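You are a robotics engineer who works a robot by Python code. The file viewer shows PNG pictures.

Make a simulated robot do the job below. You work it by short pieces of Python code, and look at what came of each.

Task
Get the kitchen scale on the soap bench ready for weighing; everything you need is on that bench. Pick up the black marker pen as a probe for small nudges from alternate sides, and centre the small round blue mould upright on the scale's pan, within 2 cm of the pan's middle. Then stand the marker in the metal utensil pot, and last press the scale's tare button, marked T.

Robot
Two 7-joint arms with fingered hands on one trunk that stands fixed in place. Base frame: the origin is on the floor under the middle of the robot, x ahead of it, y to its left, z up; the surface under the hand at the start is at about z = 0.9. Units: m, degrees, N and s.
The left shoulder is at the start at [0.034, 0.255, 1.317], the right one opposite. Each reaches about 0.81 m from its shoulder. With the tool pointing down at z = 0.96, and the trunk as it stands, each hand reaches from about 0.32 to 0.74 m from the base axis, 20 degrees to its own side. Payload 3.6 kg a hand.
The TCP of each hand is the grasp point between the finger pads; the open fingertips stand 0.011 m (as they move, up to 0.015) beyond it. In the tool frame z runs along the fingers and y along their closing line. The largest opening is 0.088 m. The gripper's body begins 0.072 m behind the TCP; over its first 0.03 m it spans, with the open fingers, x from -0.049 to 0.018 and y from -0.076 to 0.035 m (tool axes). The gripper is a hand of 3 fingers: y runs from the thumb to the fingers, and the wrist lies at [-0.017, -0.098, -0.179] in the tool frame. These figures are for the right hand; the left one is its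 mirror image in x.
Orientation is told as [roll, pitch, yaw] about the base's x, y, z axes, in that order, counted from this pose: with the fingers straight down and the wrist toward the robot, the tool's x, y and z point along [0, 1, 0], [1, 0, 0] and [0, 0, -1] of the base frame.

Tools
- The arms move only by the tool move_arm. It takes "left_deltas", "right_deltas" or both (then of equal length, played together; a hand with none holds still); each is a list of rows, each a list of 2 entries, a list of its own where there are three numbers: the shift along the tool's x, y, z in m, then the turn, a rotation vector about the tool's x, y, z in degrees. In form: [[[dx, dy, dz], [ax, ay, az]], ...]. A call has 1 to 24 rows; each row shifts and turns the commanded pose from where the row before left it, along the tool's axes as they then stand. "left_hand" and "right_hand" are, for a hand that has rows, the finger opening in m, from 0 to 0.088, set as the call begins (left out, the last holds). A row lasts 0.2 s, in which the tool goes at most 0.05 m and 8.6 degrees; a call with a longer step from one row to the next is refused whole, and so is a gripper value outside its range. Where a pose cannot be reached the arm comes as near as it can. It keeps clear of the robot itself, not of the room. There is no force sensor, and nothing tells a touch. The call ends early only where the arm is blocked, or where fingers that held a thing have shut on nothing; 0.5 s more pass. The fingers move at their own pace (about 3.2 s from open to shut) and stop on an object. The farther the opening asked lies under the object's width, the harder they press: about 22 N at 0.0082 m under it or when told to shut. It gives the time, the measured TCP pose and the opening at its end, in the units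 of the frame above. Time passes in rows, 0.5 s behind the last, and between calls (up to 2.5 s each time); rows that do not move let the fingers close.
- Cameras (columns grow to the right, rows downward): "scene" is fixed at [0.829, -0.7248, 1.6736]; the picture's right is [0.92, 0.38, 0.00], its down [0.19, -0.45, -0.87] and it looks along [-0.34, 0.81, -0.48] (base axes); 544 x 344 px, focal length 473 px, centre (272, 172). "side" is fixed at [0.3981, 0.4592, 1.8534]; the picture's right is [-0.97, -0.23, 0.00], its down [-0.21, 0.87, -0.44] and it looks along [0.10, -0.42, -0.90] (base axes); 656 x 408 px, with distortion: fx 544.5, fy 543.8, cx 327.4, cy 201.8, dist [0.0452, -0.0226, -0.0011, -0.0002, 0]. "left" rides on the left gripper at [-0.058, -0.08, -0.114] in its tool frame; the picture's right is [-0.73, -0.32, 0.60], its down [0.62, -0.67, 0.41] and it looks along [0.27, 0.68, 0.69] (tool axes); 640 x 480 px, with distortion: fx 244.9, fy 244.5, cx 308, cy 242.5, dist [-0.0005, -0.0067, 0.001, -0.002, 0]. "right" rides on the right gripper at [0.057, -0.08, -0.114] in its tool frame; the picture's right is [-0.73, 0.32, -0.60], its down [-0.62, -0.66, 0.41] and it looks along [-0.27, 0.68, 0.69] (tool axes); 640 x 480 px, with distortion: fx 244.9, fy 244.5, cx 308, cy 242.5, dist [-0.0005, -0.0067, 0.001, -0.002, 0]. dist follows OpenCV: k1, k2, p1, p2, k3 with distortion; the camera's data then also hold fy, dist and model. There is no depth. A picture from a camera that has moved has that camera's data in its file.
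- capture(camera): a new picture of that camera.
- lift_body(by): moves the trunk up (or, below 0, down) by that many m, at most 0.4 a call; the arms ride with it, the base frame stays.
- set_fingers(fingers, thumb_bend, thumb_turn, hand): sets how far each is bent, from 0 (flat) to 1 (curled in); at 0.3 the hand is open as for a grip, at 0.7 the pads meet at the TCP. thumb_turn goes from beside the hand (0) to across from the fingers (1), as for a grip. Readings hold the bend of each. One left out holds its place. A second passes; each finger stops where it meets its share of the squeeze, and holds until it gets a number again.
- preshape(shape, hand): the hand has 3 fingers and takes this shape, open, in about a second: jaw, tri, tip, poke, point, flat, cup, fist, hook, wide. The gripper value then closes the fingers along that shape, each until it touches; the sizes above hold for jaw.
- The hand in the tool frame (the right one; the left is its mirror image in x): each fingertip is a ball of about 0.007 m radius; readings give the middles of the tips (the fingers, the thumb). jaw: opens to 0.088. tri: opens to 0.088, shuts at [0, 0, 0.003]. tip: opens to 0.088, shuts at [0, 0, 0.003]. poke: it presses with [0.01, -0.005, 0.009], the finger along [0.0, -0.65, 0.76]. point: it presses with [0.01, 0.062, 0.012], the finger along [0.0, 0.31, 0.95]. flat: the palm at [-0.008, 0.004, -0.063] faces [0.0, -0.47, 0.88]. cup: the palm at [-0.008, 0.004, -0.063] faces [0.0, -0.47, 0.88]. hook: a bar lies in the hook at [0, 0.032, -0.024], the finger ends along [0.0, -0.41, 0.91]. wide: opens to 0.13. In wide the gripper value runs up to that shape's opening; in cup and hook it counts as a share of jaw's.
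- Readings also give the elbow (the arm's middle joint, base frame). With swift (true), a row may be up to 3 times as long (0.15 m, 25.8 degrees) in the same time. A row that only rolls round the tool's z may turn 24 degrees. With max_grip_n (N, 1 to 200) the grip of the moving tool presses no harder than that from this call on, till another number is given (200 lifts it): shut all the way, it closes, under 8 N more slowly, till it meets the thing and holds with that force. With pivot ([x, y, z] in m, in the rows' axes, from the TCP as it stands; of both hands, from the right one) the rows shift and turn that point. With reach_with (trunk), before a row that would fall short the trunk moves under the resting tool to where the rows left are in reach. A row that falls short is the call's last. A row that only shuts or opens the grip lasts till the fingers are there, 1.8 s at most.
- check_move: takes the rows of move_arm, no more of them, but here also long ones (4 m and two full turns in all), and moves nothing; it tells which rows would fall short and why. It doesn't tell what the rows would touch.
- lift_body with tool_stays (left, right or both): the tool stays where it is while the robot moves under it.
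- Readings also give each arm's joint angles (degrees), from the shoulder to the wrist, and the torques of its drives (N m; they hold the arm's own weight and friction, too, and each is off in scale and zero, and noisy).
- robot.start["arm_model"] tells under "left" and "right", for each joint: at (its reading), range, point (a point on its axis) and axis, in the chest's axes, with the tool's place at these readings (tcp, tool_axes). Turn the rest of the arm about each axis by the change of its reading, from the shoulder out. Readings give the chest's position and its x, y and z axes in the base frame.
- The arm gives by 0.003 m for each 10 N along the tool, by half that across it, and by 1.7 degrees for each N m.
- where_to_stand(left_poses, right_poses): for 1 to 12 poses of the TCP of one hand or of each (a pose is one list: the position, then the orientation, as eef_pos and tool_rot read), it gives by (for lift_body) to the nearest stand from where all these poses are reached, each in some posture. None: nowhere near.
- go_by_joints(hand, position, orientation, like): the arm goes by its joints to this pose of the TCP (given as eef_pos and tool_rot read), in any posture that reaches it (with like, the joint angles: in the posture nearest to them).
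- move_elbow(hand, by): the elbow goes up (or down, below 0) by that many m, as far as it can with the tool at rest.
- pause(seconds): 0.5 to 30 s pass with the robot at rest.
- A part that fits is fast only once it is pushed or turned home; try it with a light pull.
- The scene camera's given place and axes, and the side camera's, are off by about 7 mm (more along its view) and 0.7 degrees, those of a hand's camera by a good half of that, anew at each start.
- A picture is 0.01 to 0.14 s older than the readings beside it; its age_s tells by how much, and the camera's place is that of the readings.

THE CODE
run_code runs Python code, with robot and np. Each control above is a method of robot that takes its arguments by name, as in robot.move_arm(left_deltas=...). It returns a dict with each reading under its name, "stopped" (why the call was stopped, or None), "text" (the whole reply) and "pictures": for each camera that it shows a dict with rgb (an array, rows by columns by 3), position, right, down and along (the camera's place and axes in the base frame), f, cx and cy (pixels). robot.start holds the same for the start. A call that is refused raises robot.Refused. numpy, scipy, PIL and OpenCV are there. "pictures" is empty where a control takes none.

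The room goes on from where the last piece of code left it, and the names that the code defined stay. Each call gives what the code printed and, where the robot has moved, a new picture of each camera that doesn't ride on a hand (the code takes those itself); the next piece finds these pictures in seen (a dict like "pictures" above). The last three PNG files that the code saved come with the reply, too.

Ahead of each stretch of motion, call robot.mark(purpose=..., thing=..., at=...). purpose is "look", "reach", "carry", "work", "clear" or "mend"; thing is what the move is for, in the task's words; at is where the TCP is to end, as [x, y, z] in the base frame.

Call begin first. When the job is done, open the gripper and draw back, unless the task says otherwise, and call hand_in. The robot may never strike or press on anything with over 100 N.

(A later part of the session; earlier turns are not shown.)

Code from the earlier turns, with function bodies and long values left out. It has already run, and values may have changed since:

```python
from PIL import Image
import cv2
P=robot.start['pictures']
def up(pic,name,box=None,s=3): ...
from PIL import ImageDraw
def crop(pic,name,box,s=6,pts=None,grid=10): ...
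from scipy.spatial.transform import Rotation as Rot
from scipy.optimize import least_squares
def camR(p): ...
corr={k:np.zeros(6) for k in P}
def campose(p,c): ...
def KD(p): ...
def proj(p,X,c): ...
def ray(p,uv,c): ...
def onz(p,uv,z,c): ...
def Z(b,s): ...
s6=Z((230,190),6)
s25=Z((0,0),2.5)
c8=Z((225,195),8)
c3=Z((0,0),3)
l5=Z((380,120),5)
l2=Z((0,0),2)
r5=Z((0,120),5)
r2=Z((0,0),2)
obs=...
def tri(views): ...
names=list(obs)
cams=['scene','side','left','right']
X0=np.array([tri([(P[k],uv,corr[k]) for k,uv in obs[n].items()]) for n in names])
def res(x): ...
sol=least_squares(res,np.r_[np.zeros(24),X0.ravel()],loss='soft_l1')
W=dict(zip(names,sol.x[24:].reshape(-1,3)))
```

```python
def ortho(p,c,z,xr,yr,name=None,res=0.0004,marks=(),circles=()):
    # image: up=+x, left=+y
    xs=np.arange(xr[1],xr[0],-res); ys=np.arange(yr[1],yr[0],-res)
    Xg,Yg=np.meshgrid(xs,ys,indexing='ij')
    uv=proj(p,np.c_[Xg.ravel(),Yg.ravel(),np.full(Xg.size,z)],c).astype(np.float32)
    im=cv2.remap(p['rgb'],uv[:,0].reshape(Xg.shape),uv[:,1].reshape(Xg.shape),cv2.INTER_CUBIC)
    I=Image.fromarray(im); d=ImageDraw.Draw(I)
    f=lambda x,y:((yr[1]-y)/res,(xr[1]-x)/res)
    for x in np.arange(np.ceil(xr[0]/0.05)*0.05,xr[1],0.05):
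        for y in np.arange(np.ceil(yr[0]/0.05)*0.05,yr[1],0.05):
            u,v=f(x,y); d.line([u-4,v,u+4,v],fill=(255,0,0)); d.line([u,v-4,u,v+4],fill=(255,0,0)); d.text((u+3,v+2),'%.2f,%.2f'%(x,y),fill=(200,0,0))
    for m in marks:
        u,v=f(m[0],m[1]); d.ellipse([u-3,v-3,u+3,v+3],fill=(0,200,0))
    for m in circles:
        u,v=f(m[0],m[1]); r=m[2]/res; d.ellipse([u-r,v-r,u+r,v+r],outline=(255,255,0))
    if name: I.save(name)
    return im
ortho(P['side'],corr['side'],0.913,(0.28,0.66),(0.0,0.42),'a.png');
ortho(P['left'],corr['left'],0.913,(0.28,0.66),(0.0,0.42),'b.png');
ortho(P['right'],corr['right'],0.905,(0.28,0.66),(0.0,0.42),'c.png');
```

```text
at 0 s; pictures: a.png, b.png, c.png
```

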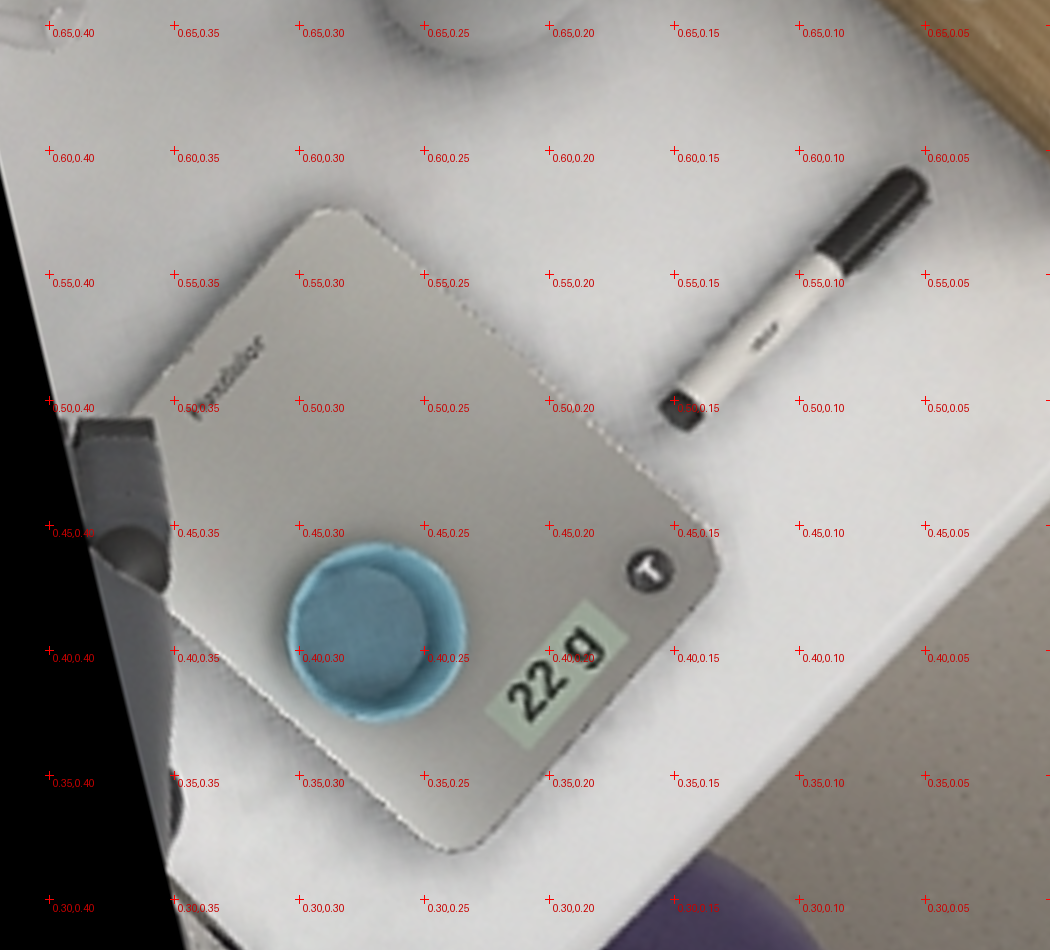

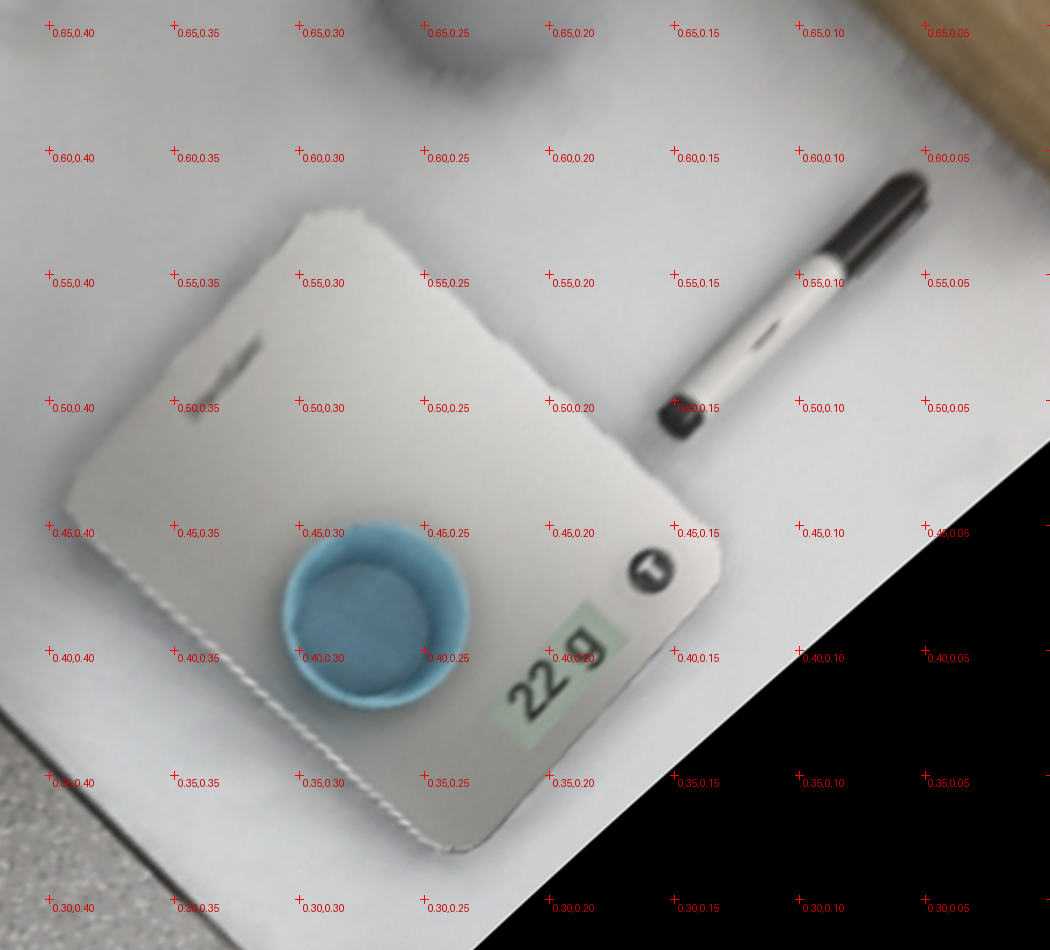

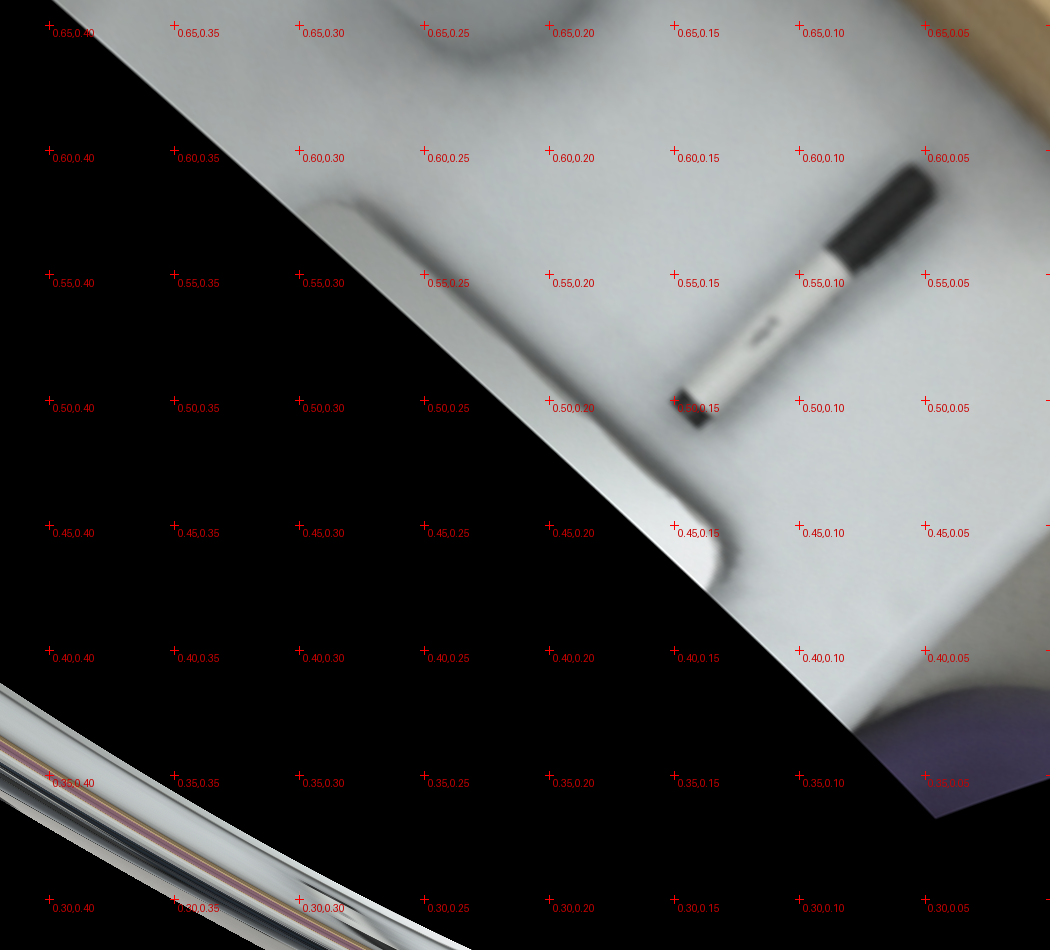

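```python
R0=np.array([[0,1,0],[1,0,0],[0,0,-1.]]).T
def rpy2R(r): return Rot.from_euler('xyz',r,degrees=True).as_matrix()@R0
def R2rpy(R): return Rot.from_matrix(R@R0.T).as_euler('xyz',degrees=True)
AM=robot.start['arm_model']; S=robot.start
def fk(h,q,st=None):
    st=st or S
    m=AM[h]; R=np.eye(3); t=np.zeros(3); pts=[]
    for i in range(7):
        a=np.array(m['axis'][i]); a=a/np.linalg.norm(a); p=np.array(m['point'][i])
        pts.append(R@p+t)
        Ri=Rot.from_rotvec(a*np.radians(q[i]-m['at'][i])).as_matrix()
        t=R@(p-Ri@p)+t; R=R@Ri
    C=np.array(st['chest axes']).T; c=np.array(st['chest position'])
    return C@(R@np.array(m['tcp'])+t)+c, C@R@np.array(m['tool_axes']).T, np.array(pts)@C.T+c
def ik(h,p,R,q0,w=0.002):
    rg=np.array(AM[h]['range'])
    def f(q):
        pp,RR,_=fk(h,q); return np.r_[(pp-p)*100,Rot.from_matrix(RR@R.T).as_rotvec()*20,(q-q0)*w]
    s=least_squares(f,np.clip(q0,rg[:,0]+3.1,rg[:,1]-3.1),bounds=(rg[:,0]+3,rg[:,1]-3))
    return s.x,np.linalg.norm(s.fun[:6])
print(fk('left',S['left_joint angles']))
def az(a): return np.array([np.cos(np.radians(a)),np.sin(np.radians(a)),0])
UP=np.array([0,0,1.])
def sideR(psi,theta,xup=True,roll=0):
    z=az(psi)*np.cos(np.radians(theta))-UP*np.sin(np.radians(theta))
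    x=az(psi)*np.sin(np.radians(theta))+UP*np.cos(np.radians(theta))
    if not xup: x=-x
    R=np.c_[x,np.cross(z,x),z]
    return R@Rot.from_euler('z',roll,degrees=True).as_matrix()
def pose(p,R): return [float(v) for v in np.r_[p,R2rpy(R)]]
Rp=rpy2R([0,0,45])
print(robot.where_to_stand(right_poses=[pose([0.511,0.129,0.908],Rp),pose([0.36,0.31,1.03],sideR(100,20)),pose([0.69,0.24,1.035],sideR(65,25))])['text'])
print(robot.where_to_stand(left_poses=[pose([0.511,0.129,0.908],Rp),pose([0.37,0.29,1.03],sideR(0,15)),pose([0.70,0.23,1.025],sideR(20,25))])['text'])
print(robot.where_to_stand(left_poses=[pose([0.574,0.066,0.908],Rp),pose([0.37,0.27,1.03],sideR(-70,15,False)),pose([0.695,0.21,1.035],sideR(-50,25,False))])['text'])
crop(P['side'],'a.png',(260,0,420,90),s=8)
crop(P['scene'],'b.png',(180,0,330,185),s=6)
```

```text
(array([0.3862, 0.4195, 1.2908]), array([[-0.0008,  1.    ,  0.0028],
       [ 1.    ,  0.0008, -0.0008],
       [-0.0007,  0.0028, -1.    ]]), array([[0.0342, 0.1875, 1.317 ],
       [0.0341, 0.2555, 1.317 ],
       [0.0519, 0.3452, 1.297 ],
       [0.115 , 0.5545, 1.2697],
       [0.1812, 0.533 , 1.3367],
       [0.2878, 0.4363, 1.4695],
       [0.3211, 0.4363, 1.4257]]))
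by: -0.3
by: 0.0
by: -0.1
at 0 s; pictures: scene, side, a.png, b.png
```

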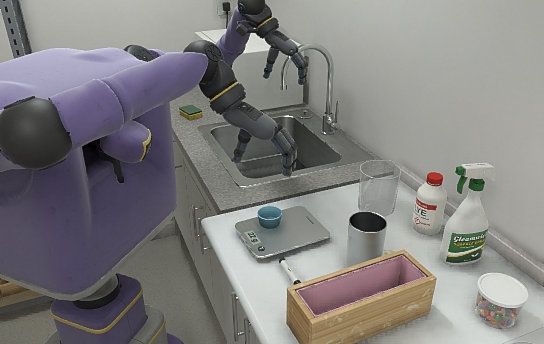

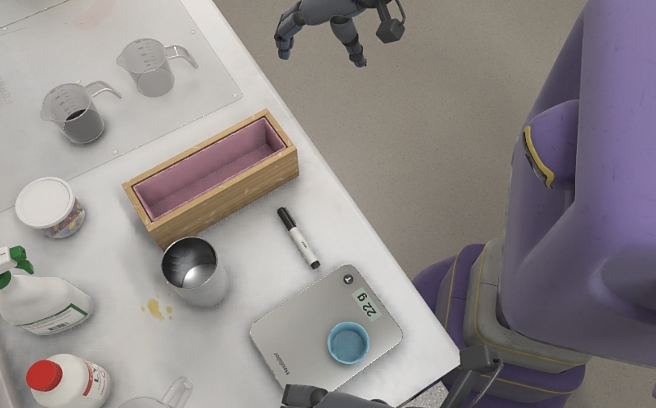

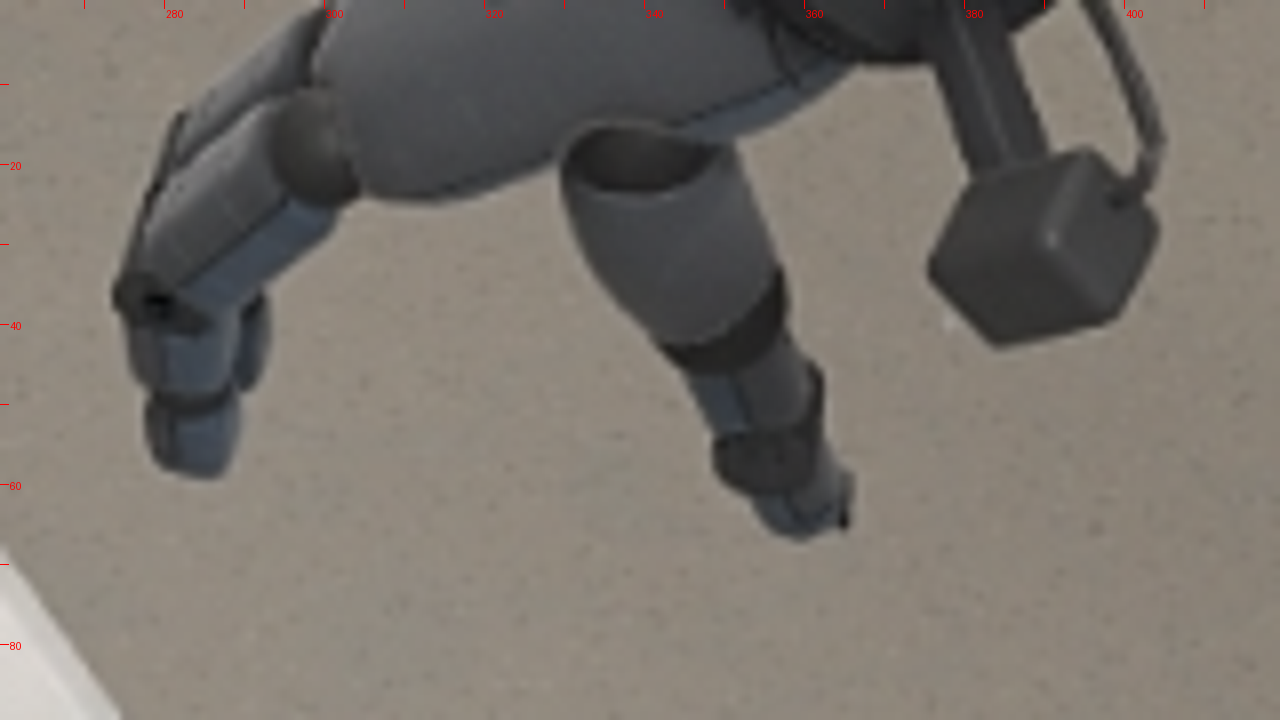

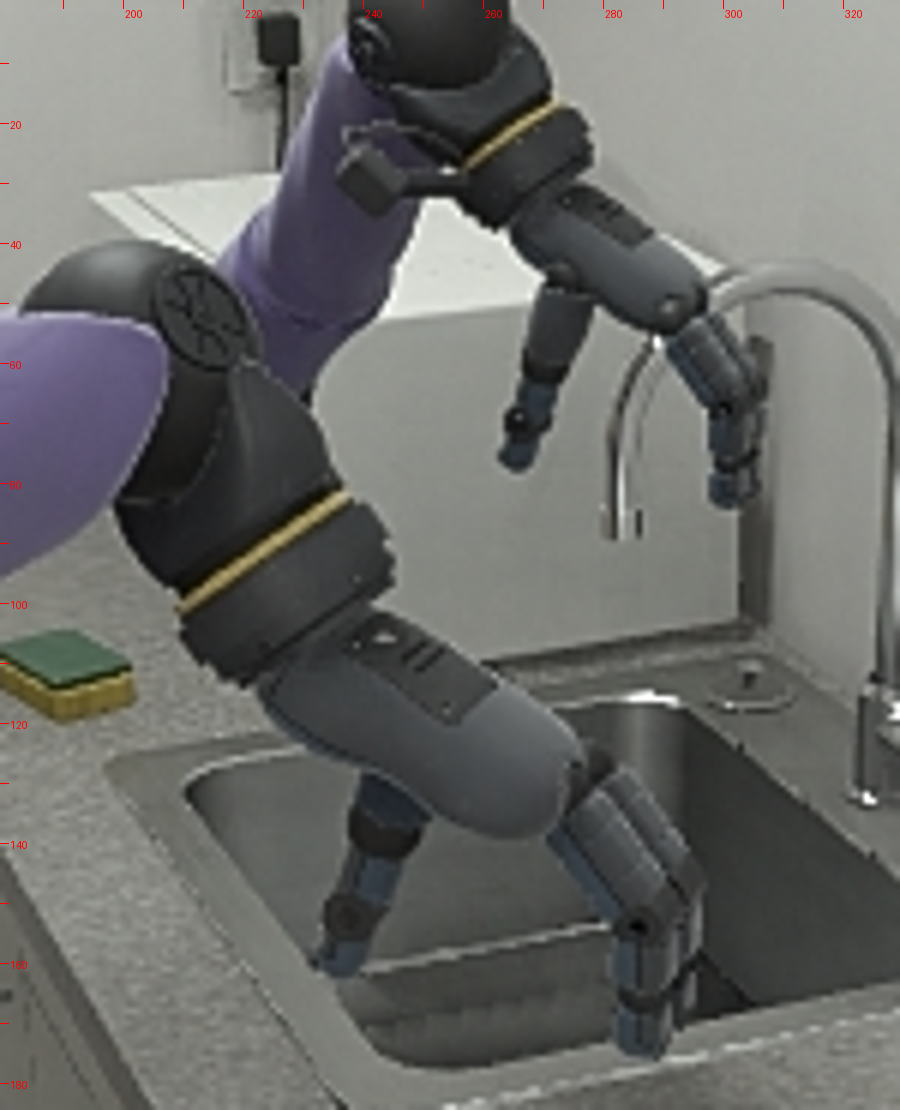

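```python
from scipy.spatial.transform import Slerp
def rows_between(p0,Ra,poses):
    rows=[]; p=np.array(p0,float); R=Ra
    for q,Q in poses:
        rows.append([(R.T@(np.array(q)-p)).tolist(),np.degrees(Rot.from_matrix(R.T@Q).as_rotvec()).tolist()]); p=np.array(q,float); R=Q
    return rows
def sim(h,keys,q0=None,n=8,verbose=True):
    q=np.array(S[h+'_joint angles'] if q0 is None else q0,float); p,R,_=fk(h,q); tot=0
    for pk,Rk in keys:
        sl=Slerp([0,1],Rot.from_matrix([R,Rk])); e=0
        for s in np.linspace(0,1,n+1)[1:]:
            qn,er=ik(h,p+(np.array(pk)-p)*s,sl(s).as_matrix(),q); tot+=np.abs(qn-q).max(); q=qn; e=max(e,er)
        p=np.array(pk,float);R=Rk
        pts=fk(h,q)[2]
        if verbose: print(np.round(q),'err %.2f'%e,'elbow',np.round(pts[3],2),'wrist',np.round(pts[5],2),'tot',round(tot))
    return q
pL=np.array(S['left_eef_pos']); RL=rpy2R(S['left_tool_rot'])
A=[([0.511,0.129,0.98],Rp),([0.511,0.129,0.908],Rp),([0.50,0.15,1.03],Rp),([0.38,0.30,1.09],sideR(10,15)),([0.37,0.30,1.03],sideR(10,15)),([0.6,0.25,1.16],sideR(20,20)),([0.70,0.23,1.025],sideR(20,25))]
B=[([0.574,0.066,0.98],Rp),([0.574,0.066,0.908],Rp),([0.55,0.1,1.03],Rp),([0.38,0.30,1.09],sideR(-70,15,False)),([0.37,0.30,1.03],sideR(-70,15,False)),([0.6,0.25,1.16],sideR(-50,20,False)),([0.70,0.21,1.035],sideR(-50,25,False))]
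for K in (A,B):
    sim('left',K)
    print(robot.check_move(left_deltas=rows_between(pL,RL,K))['text'])
def tips(st,h):
    R=rpy2R(st[h+'_tool_rot']); return np.array(st[h+'_eef_pos'])+np.array(st[h+'_fingertips'])@R.T
T=np.r_[tips(S,'left'),tips(S,'right')]
crop(P['side'],'a.png',(260,0,420,90),s=8,pts=proj(P['side'],np.r_[T,[P['right']['position']]],corr['side']))
crop(P['scene'],'b.png',(180,0,330,185),s=6,pts=proj(P['scene'],np.r_[T,[P['left']['position']]],corr['scene']))
crop(P['left'],'c.png',(200,170,400,420),s=4,pts=proj(P['left'],T[:3],corr['left']))
```

```text
[  50.   15.  -63.   90.   12. -109.   96.] err 0.00 elbow [0.27 0.31 1.12] wrist [0.43 0.07 1.16] tot 88
[ 46.  14. -66.  81.   8. -98.  99.] err 0.00 elbow [0.26 0.3  1.1 ] wrist [0.43 0.07 1.09] tot 98
[  63.   23.  -72.  100.   28. -112.  105.] err 0.00 elbow [0.3  0.35 1.18] wrist [0.42 0.09 1.21] tot 128
[  86.   91. -129.  141.  -59.  -32.   41.] err 0.64 elbow [0.05 0.57 1.3 ] wrist [0.2  0.37 1.15] tot 240
[  79.   82. -135.  133.  -72.  -44.   51.] err 0.00 elbow [0.09 0.56 1.28] wrist [0.19 0.37 1.09] tot 255
[ 108.   52. -126.  111.   -6.  -36.   34.] err 0.00 elbow [0.24 0.49 1.36] wrist [0.41 0.29 1.24] tot 321
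[  82.   33. -112.   69.  -24.  -19.   49.] err 0.00 elbow [0.3  0.4  1.26] wrist [0.52 0.27 1.12] tot 362
every row is in reach
left fingertips at the last pose, as now bent (base frame): [[0.715, 0.18, 1.016], [0.723, 0.183, 1.034], [0.683, 0.277, 1.026]]
[ 57.  -2. -60.  62.   8. -99.  92.] err 0.00 elbow [0.3  0.22 1.15] wrist [0.49 0.01 1.16] tot 106
[ 54.  -5. -63.  49.   5. -87.  95.] err 0.00 elbow [0.28 0.2  1.14] wrist [0.49 0.01 1.09] tot 119
[  57.    7.  -58.   80.   10. -110.   90.] err 0.00 elbow [0.3  0.27 1.15] wrist [0.47 0.04 1.21] tot 150
[-41.  68.  11. 125.  30.   5. 107.] err 0.00 elbow [-0.02  0.55  1.22] wrist [0.23 0.43 1.12] tot 286
[-33.  64.  -3. 117.  26.  11. 103.] err 0.00 elbow [-0.02  0.53  1.19] wrist [0.22 0.43 1.06] tot 300
[ 29.  38. -22. 108.  21. -45. 104.] err 0.00 elbow [0.17 0.44 1.1 ] wrist [0.41 0.32 1.21] tot 363
[ 41.  21. -33.  68.  15. -25.  95.] err 0.00 elbow [0.24 0.36 1.1 ] wrist [0.52 0.28 1.1 ] tot 403
every row is in reach
left fingertips at the last pose, as now bent (base frame): [[0.743, 0.236, 1.045], [0.737, 0.243, 1.027], [0.661, 0.175, 1.036]]
at 0 s; pictures: scene, side, a.png, b.png, c.png
```

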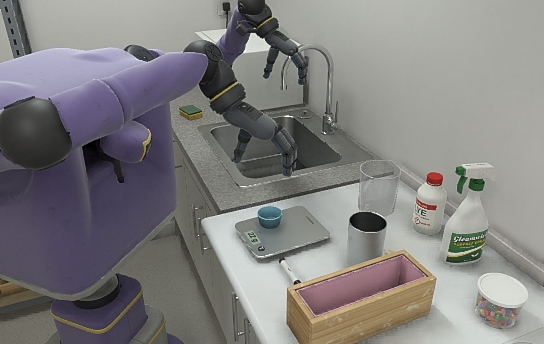

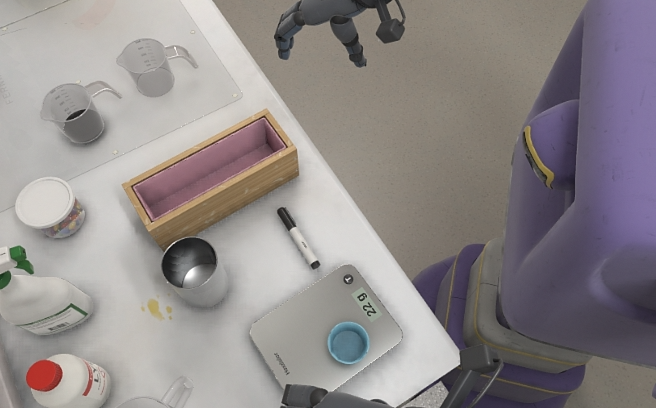

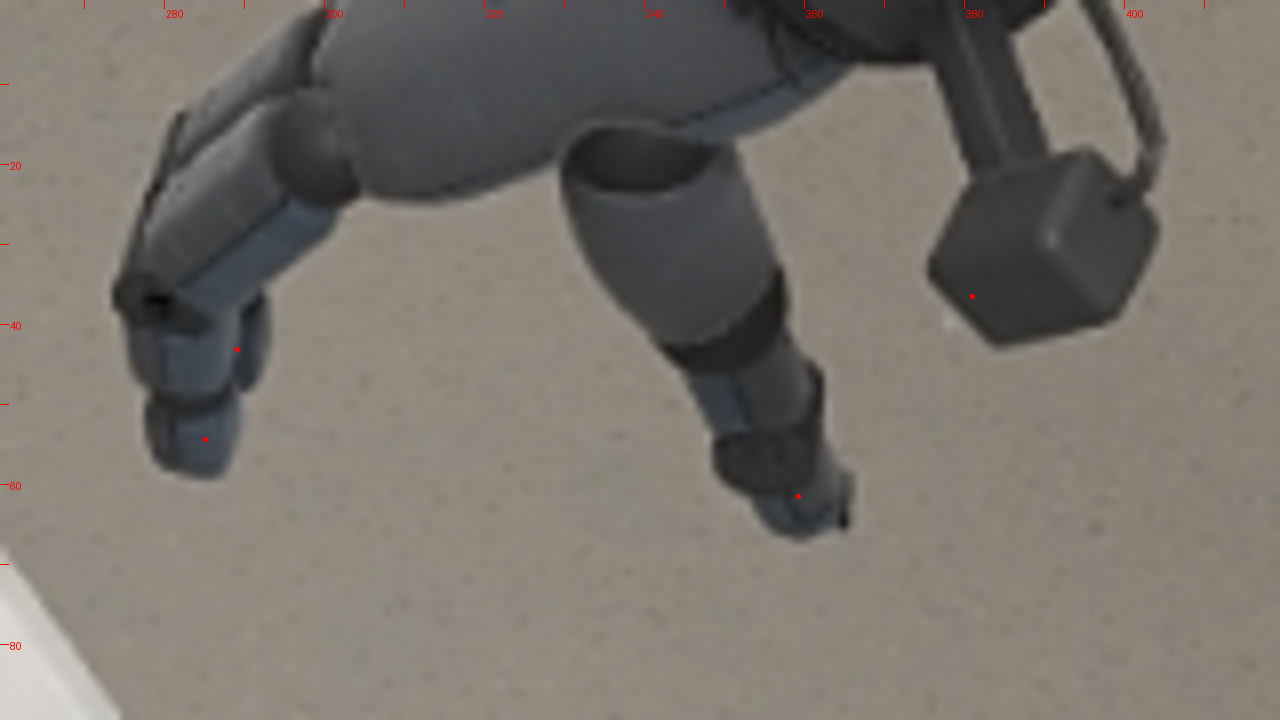

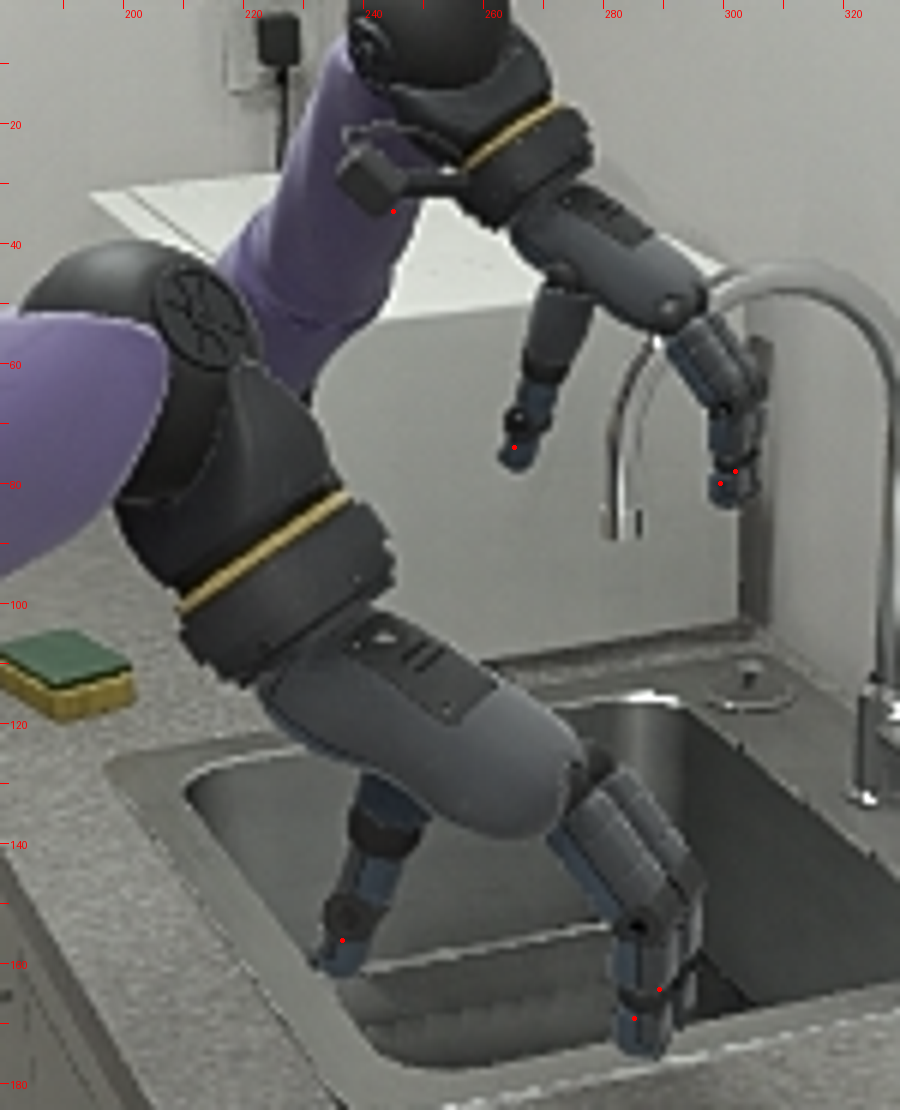

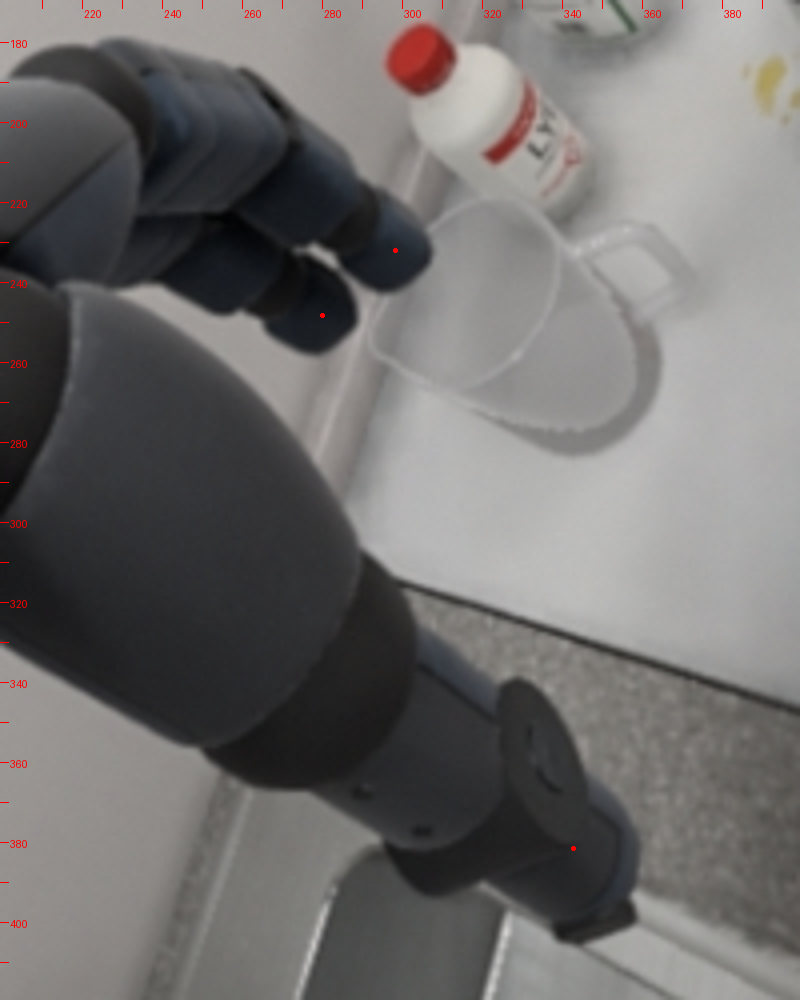

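```python
from scipy.interpolate import PchipInterpolator, CubicSpline
from scipy.spatial.transform import RotationSpline
cmd={'p':pL.copy(),'R':RL.copy()}
def plan(keys,v=0.04,w=7.0,start=None,nmin=2,ramp=0.25):
    p0,Ra=start or (cmd['p'],cmd['R'])
    ps=np.array([p0]+[k[0] for k in keys],float); Rs=Rot.from_matrix([Ra]+[k[1] for k in keys])
    seg=np.maximum(np.linalg.norm(np.diff(ps,axis=0),axis=1)/v,np.degrees((Rs[:-1].inv()*Rs[1:]).magnitude())/w)
    t=np.r_[0,np.cumsum(np.maximum(seg,1e-3))]
    fp=PchipInterpolator(t,ps); fr=Slerp(t,Rs)
    tt=np.linspace(0,t[-1],600); pp=fp(tt); rr=fr(tt)
    c=np.r_[0,np.cumsum(np.maximum(np.linalg.norm(np.diff(pp,axis=0),axis=1)/v,np.degrees((rr[:-1].inv()*rr[1:]).magnitude())/w)+1e-9)]
    n=max(nmin,int(np.ceil(c[-1])))
    while True:
        k=np.arange(n); m=max(1,min(3,n*ramp)); sp=np.minimum(1,np.minimum(k+1,n-k)/(m+1))
        if sp.sum()>=c[-1]: break
        n+=1
    s=np.cumsum(sp)/sp.sum()*c[-1]; ts=np.clip(np.interp(s,c,tt),0,t[-1])
    return [(fp(x),fr(x).as_matrix()) for x in ts]
last=S
def show(r):
    print('t',r['clock'],'stopped',r['stopped'],'pos',r['left_eef_pos'],'cmd',np.round(cmd['p'],4),'rot',r['left_tool_rot'],'cmd',np.round(R2rpy(cmd['R']),1),'w',r['left_width'])
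    print(' tips',r['left_fingertips'],'q',r['left_joint angles'],'tq',r['left_joint torques'],'elbow',r['left_elbow'],'chest',r['chest position'])
def run(poses,**kw):
    global last
    assert len(poses)<=24,len(poses)
    r=robot.move_arm(left_deltas=rows_between(cmd['p'],cmd['R'],poses),**kw)
    cmd['p']=np.array(poses[-1][0],float); cmd['R']=poses[-1][1]; last=r; show(r); return r
def chk(poses):
    print(len(poses),robot.check_move(left_deltas=rows_between(cmd['p'],cmd['R'],poses))['text'])
Rp=rpy2R([0,0,45.3])
pl=plan([([0.495,0.165,1.03],rpy2R([0,0,40])),([0.511,0.129,0.955],Rp)])
chk(pl)
robot.mark(purpose='reach',thing='black marker pen',at=[0.511,0.129,0.911])
r=run(pl,left_hand=0.04)
print(r['text'])
c=robot.capture(camera='left'); L1=c['pictures']['left']
up(L1,'l.png',s=2)
```

```text
15 every row is in reach
left fingertips at the last pose, as now bent (base frame): [[0.553, 0.157, 0.953], [0.539, 0.171, 0.953], [0.474, 0.092, 0.955]]
t 4.0 stopped None pos [0.5097, 0.1286, 0.9548] cmd [0.511 0.129 0.955] rot [0.4, 0.0, 45.3] cmd [ 0.   0.  45.3] w 0.0397
 tips [[-0.0096, 0.0277, 0.0029], [0.0103, 0.0273, 0.0033], [0.0003, -0.0282, 0.0019]] q [56.4, 17.9, -75.0, 89.0, 20.9, -104.1, 106.3] tq [8.93, -0.2, 6.24, 3.22, -0.54, -0.14, 0.03] elbow [0.2882, 0.3247, 1.1435] chest [0.0185, 0.0001, 1.3175]
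clock: 4.0
left_eef_pos: [0.5097, 0.1286, 0.9548]
left_tool_rot: [0.4, 0.0, 45.3]
left_width: 0.0397
left_shape: jaw
left_bend: [0.52, 0.53, 1.0]
left_fingertips: [[-0.0096, 0.0277, 0.0029], [0.0103, 0.0273, 0.0033], [0.0003, -0.0282, 0.0019]]
left_joint angles: [56.4, 17.9, -75.0, 89.0, 20.9, -104.1, 106.3]
left_joint torques: [8.93, -0.2, 6.24, 3.22, -0.54, -0.14, 0.03]
left_elbow: [0.2882, 0.3247, 1.1435]
right_eef_pos: [0.5191, -0.0288, 1.2758]
right_tool_rot: [-0.1, 0.2, -0.1]
right_width: 0.0878
right_shape: jaw
right_bend: [0.3, 0.3, 0.97]
right_fingertips: [[0.0103, 0.0509, 0.0029], [-0.0098, 0.0506, 0.0027], [0.0005, -0.0503, 0.0011]]
right_joint angles: [112.3, 16.8, -90.3, 92.2, -106.4, 85.6, -103.9]
right_joint torques: [14.53, -0.01, 6.36, -0.97, -0.51, -0.26, 0.12]
right_elbow: [0.321, -0.3179, 1.4203]
left joints allow a turn about the tool's z of: [190.0, -90.0]
trunk travel left (down, up): [-0.459, 0.298]
chest position: [0.0185, 0.0001, 1.3175]
chest axes: [[0.9992, 0.0, -0.04], [0.0, 1.0, -0.0001], [0.04, 0.0001, 0.9992]]
at 4 s; pictures: scene, side, l.png
```

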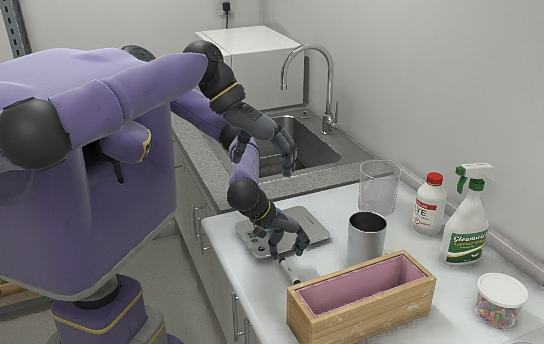

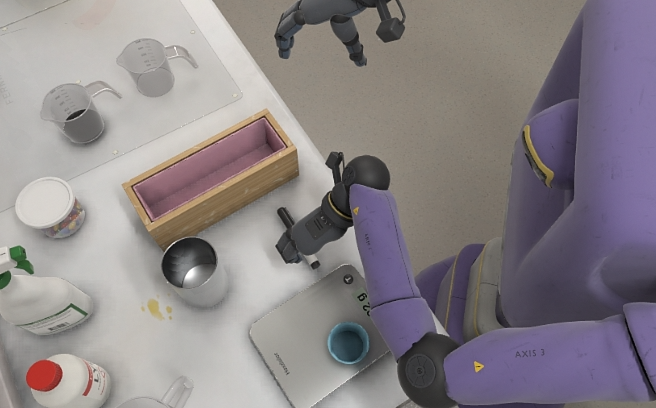

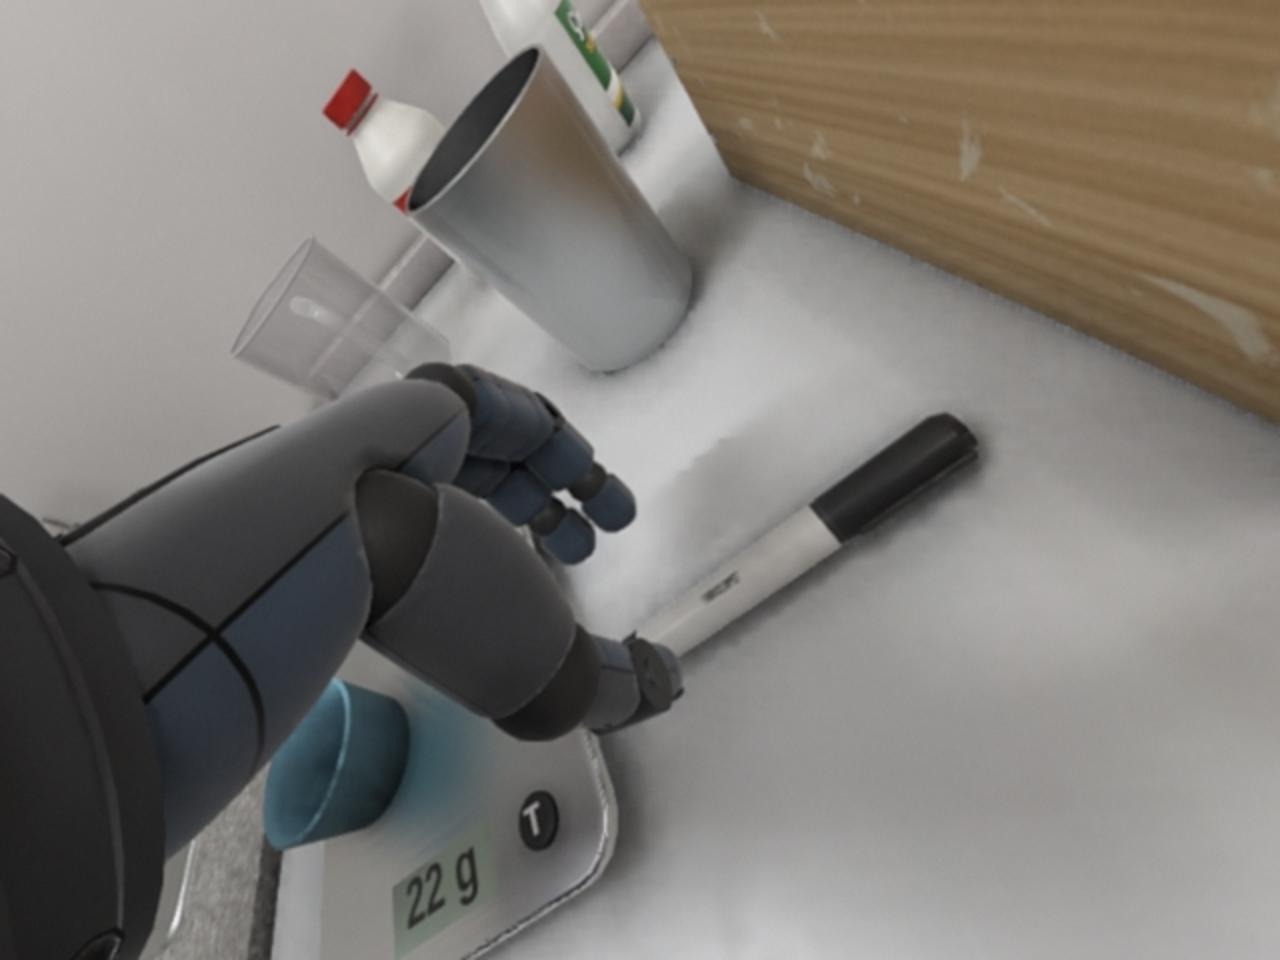

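```python
allW=np.array([W[n] for n in ['T','d1','d2','d3','d4','label','mould','pot','lyecap']]+[[0.7777,0.1813,0.898]])
crop(L1,'a.png',(120,330,330,480),s=6,pts=proj(L1,allW,corr['left']))
crop(L1,'b.png',(260,180,510,380),s=5,pts=proj(L1,np.r_[allW,tips(c,'left')],corr['left']))
crop(L1,'c.png',(150,10,400,200),s=5,pts=proj(L1,allW,corr['left']))
print(c['left_eef_pos'],c['left_tool_rot'])
```

```text
Traceback (most recent call last):
  File "code9", line 4, in <module>
    crop(L1,'b.png',(260,180,510,380),s=5,pts=proj(L1,np.r_[allW,tips(c,'left')],corr['left']))
                                                                 ~~~~^^^^^^^^^^
  File "code7", line 25, in tips
    R=rpy2R(st[h+'_tool_rot']); return np.array(st[h+'_eef_pos'])+np.array(st[h+'_fingertips'])@R.T
            ~~^^^^^^^^^^^^^^^
KeyError: 'left_tool_rot'
at 4 s; pictures: a.png
```

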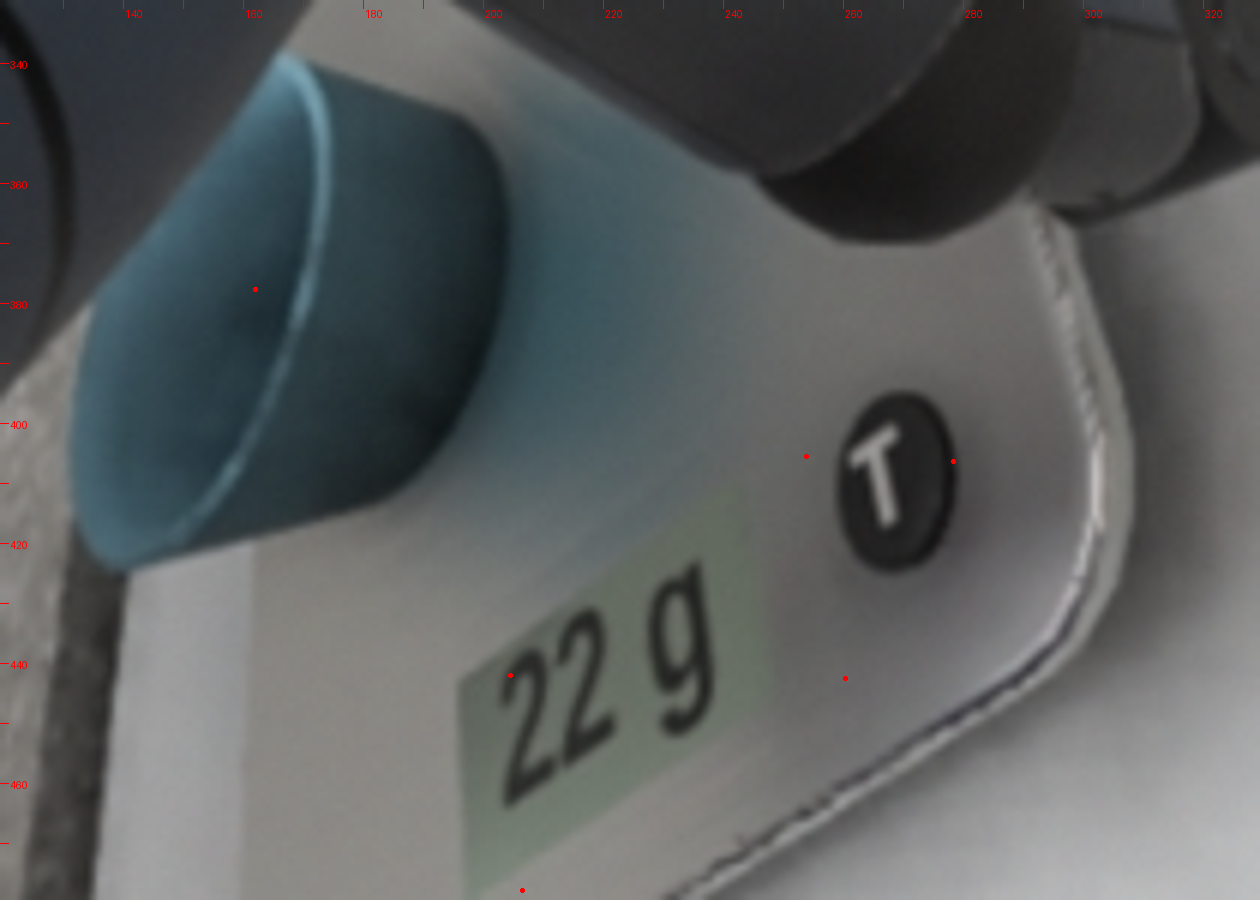

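```python
crop(L1,'b.png',(260,180,510,380),s=5,pts=proj(L1,np.r_[allW,tips(last,'left')],corr['left']))
crop(L1,'c.png',(150,10,400,200),s=5,pts=proj(L1,allW,corr['left']))
S1=seen['scene']; D1=seen['side']; st1=last
crop(S1,'a.png',(225,195,345,295),s=8,pts=proj(S1,np.r_[allW,tips(last,'left')],corr['scene']))
print({k:v for k,v in L1.items() if k!='rgb'}); print(c['text'])
R_=rpy2R(last['left_tool_rot']); print(R_.T@(L1['position']-last['left_eef_pos']), R_.T@camR(L1))
print(RL.T@(P['left']['position']-pL), RL.T@camR(P['left']))
```

```text
{'position': array([0.4946, 0.0323, 1.0683]), 'right': array([ 0.2953, -0.7414, -0.6026]), 'down': array([-0.9127, -0.0324, -0.4074]), 'along': array([ 0.2825,  0.6702, -0.6862]), 'f': 244.9, 'cx': 308.0, 'cy': 242.5, 'fy': 244.5, 'dist': array([-0.0005, -0.0067,  0.001 , -0.002 ,  0.    ]), 'model': 'radial', 'age_s': 0.019}
taken
[-0.0562 -0.0791 -0.1139] [[-0.7356  0.6231  0.2659]
 [-0.3193 -0.665   0.6751]
 [ 0.5975  0.4117  0.6881]]
[-0.0586 -0.0798 -0.1136] [[-0.7346  0.6232  0.2683]
 [-0.3173 -0.6651  0.676 ]
 [ 0.5997  0.4114  0.6863]]
at 4 s; pictures: b.png, c.png, a.png
```

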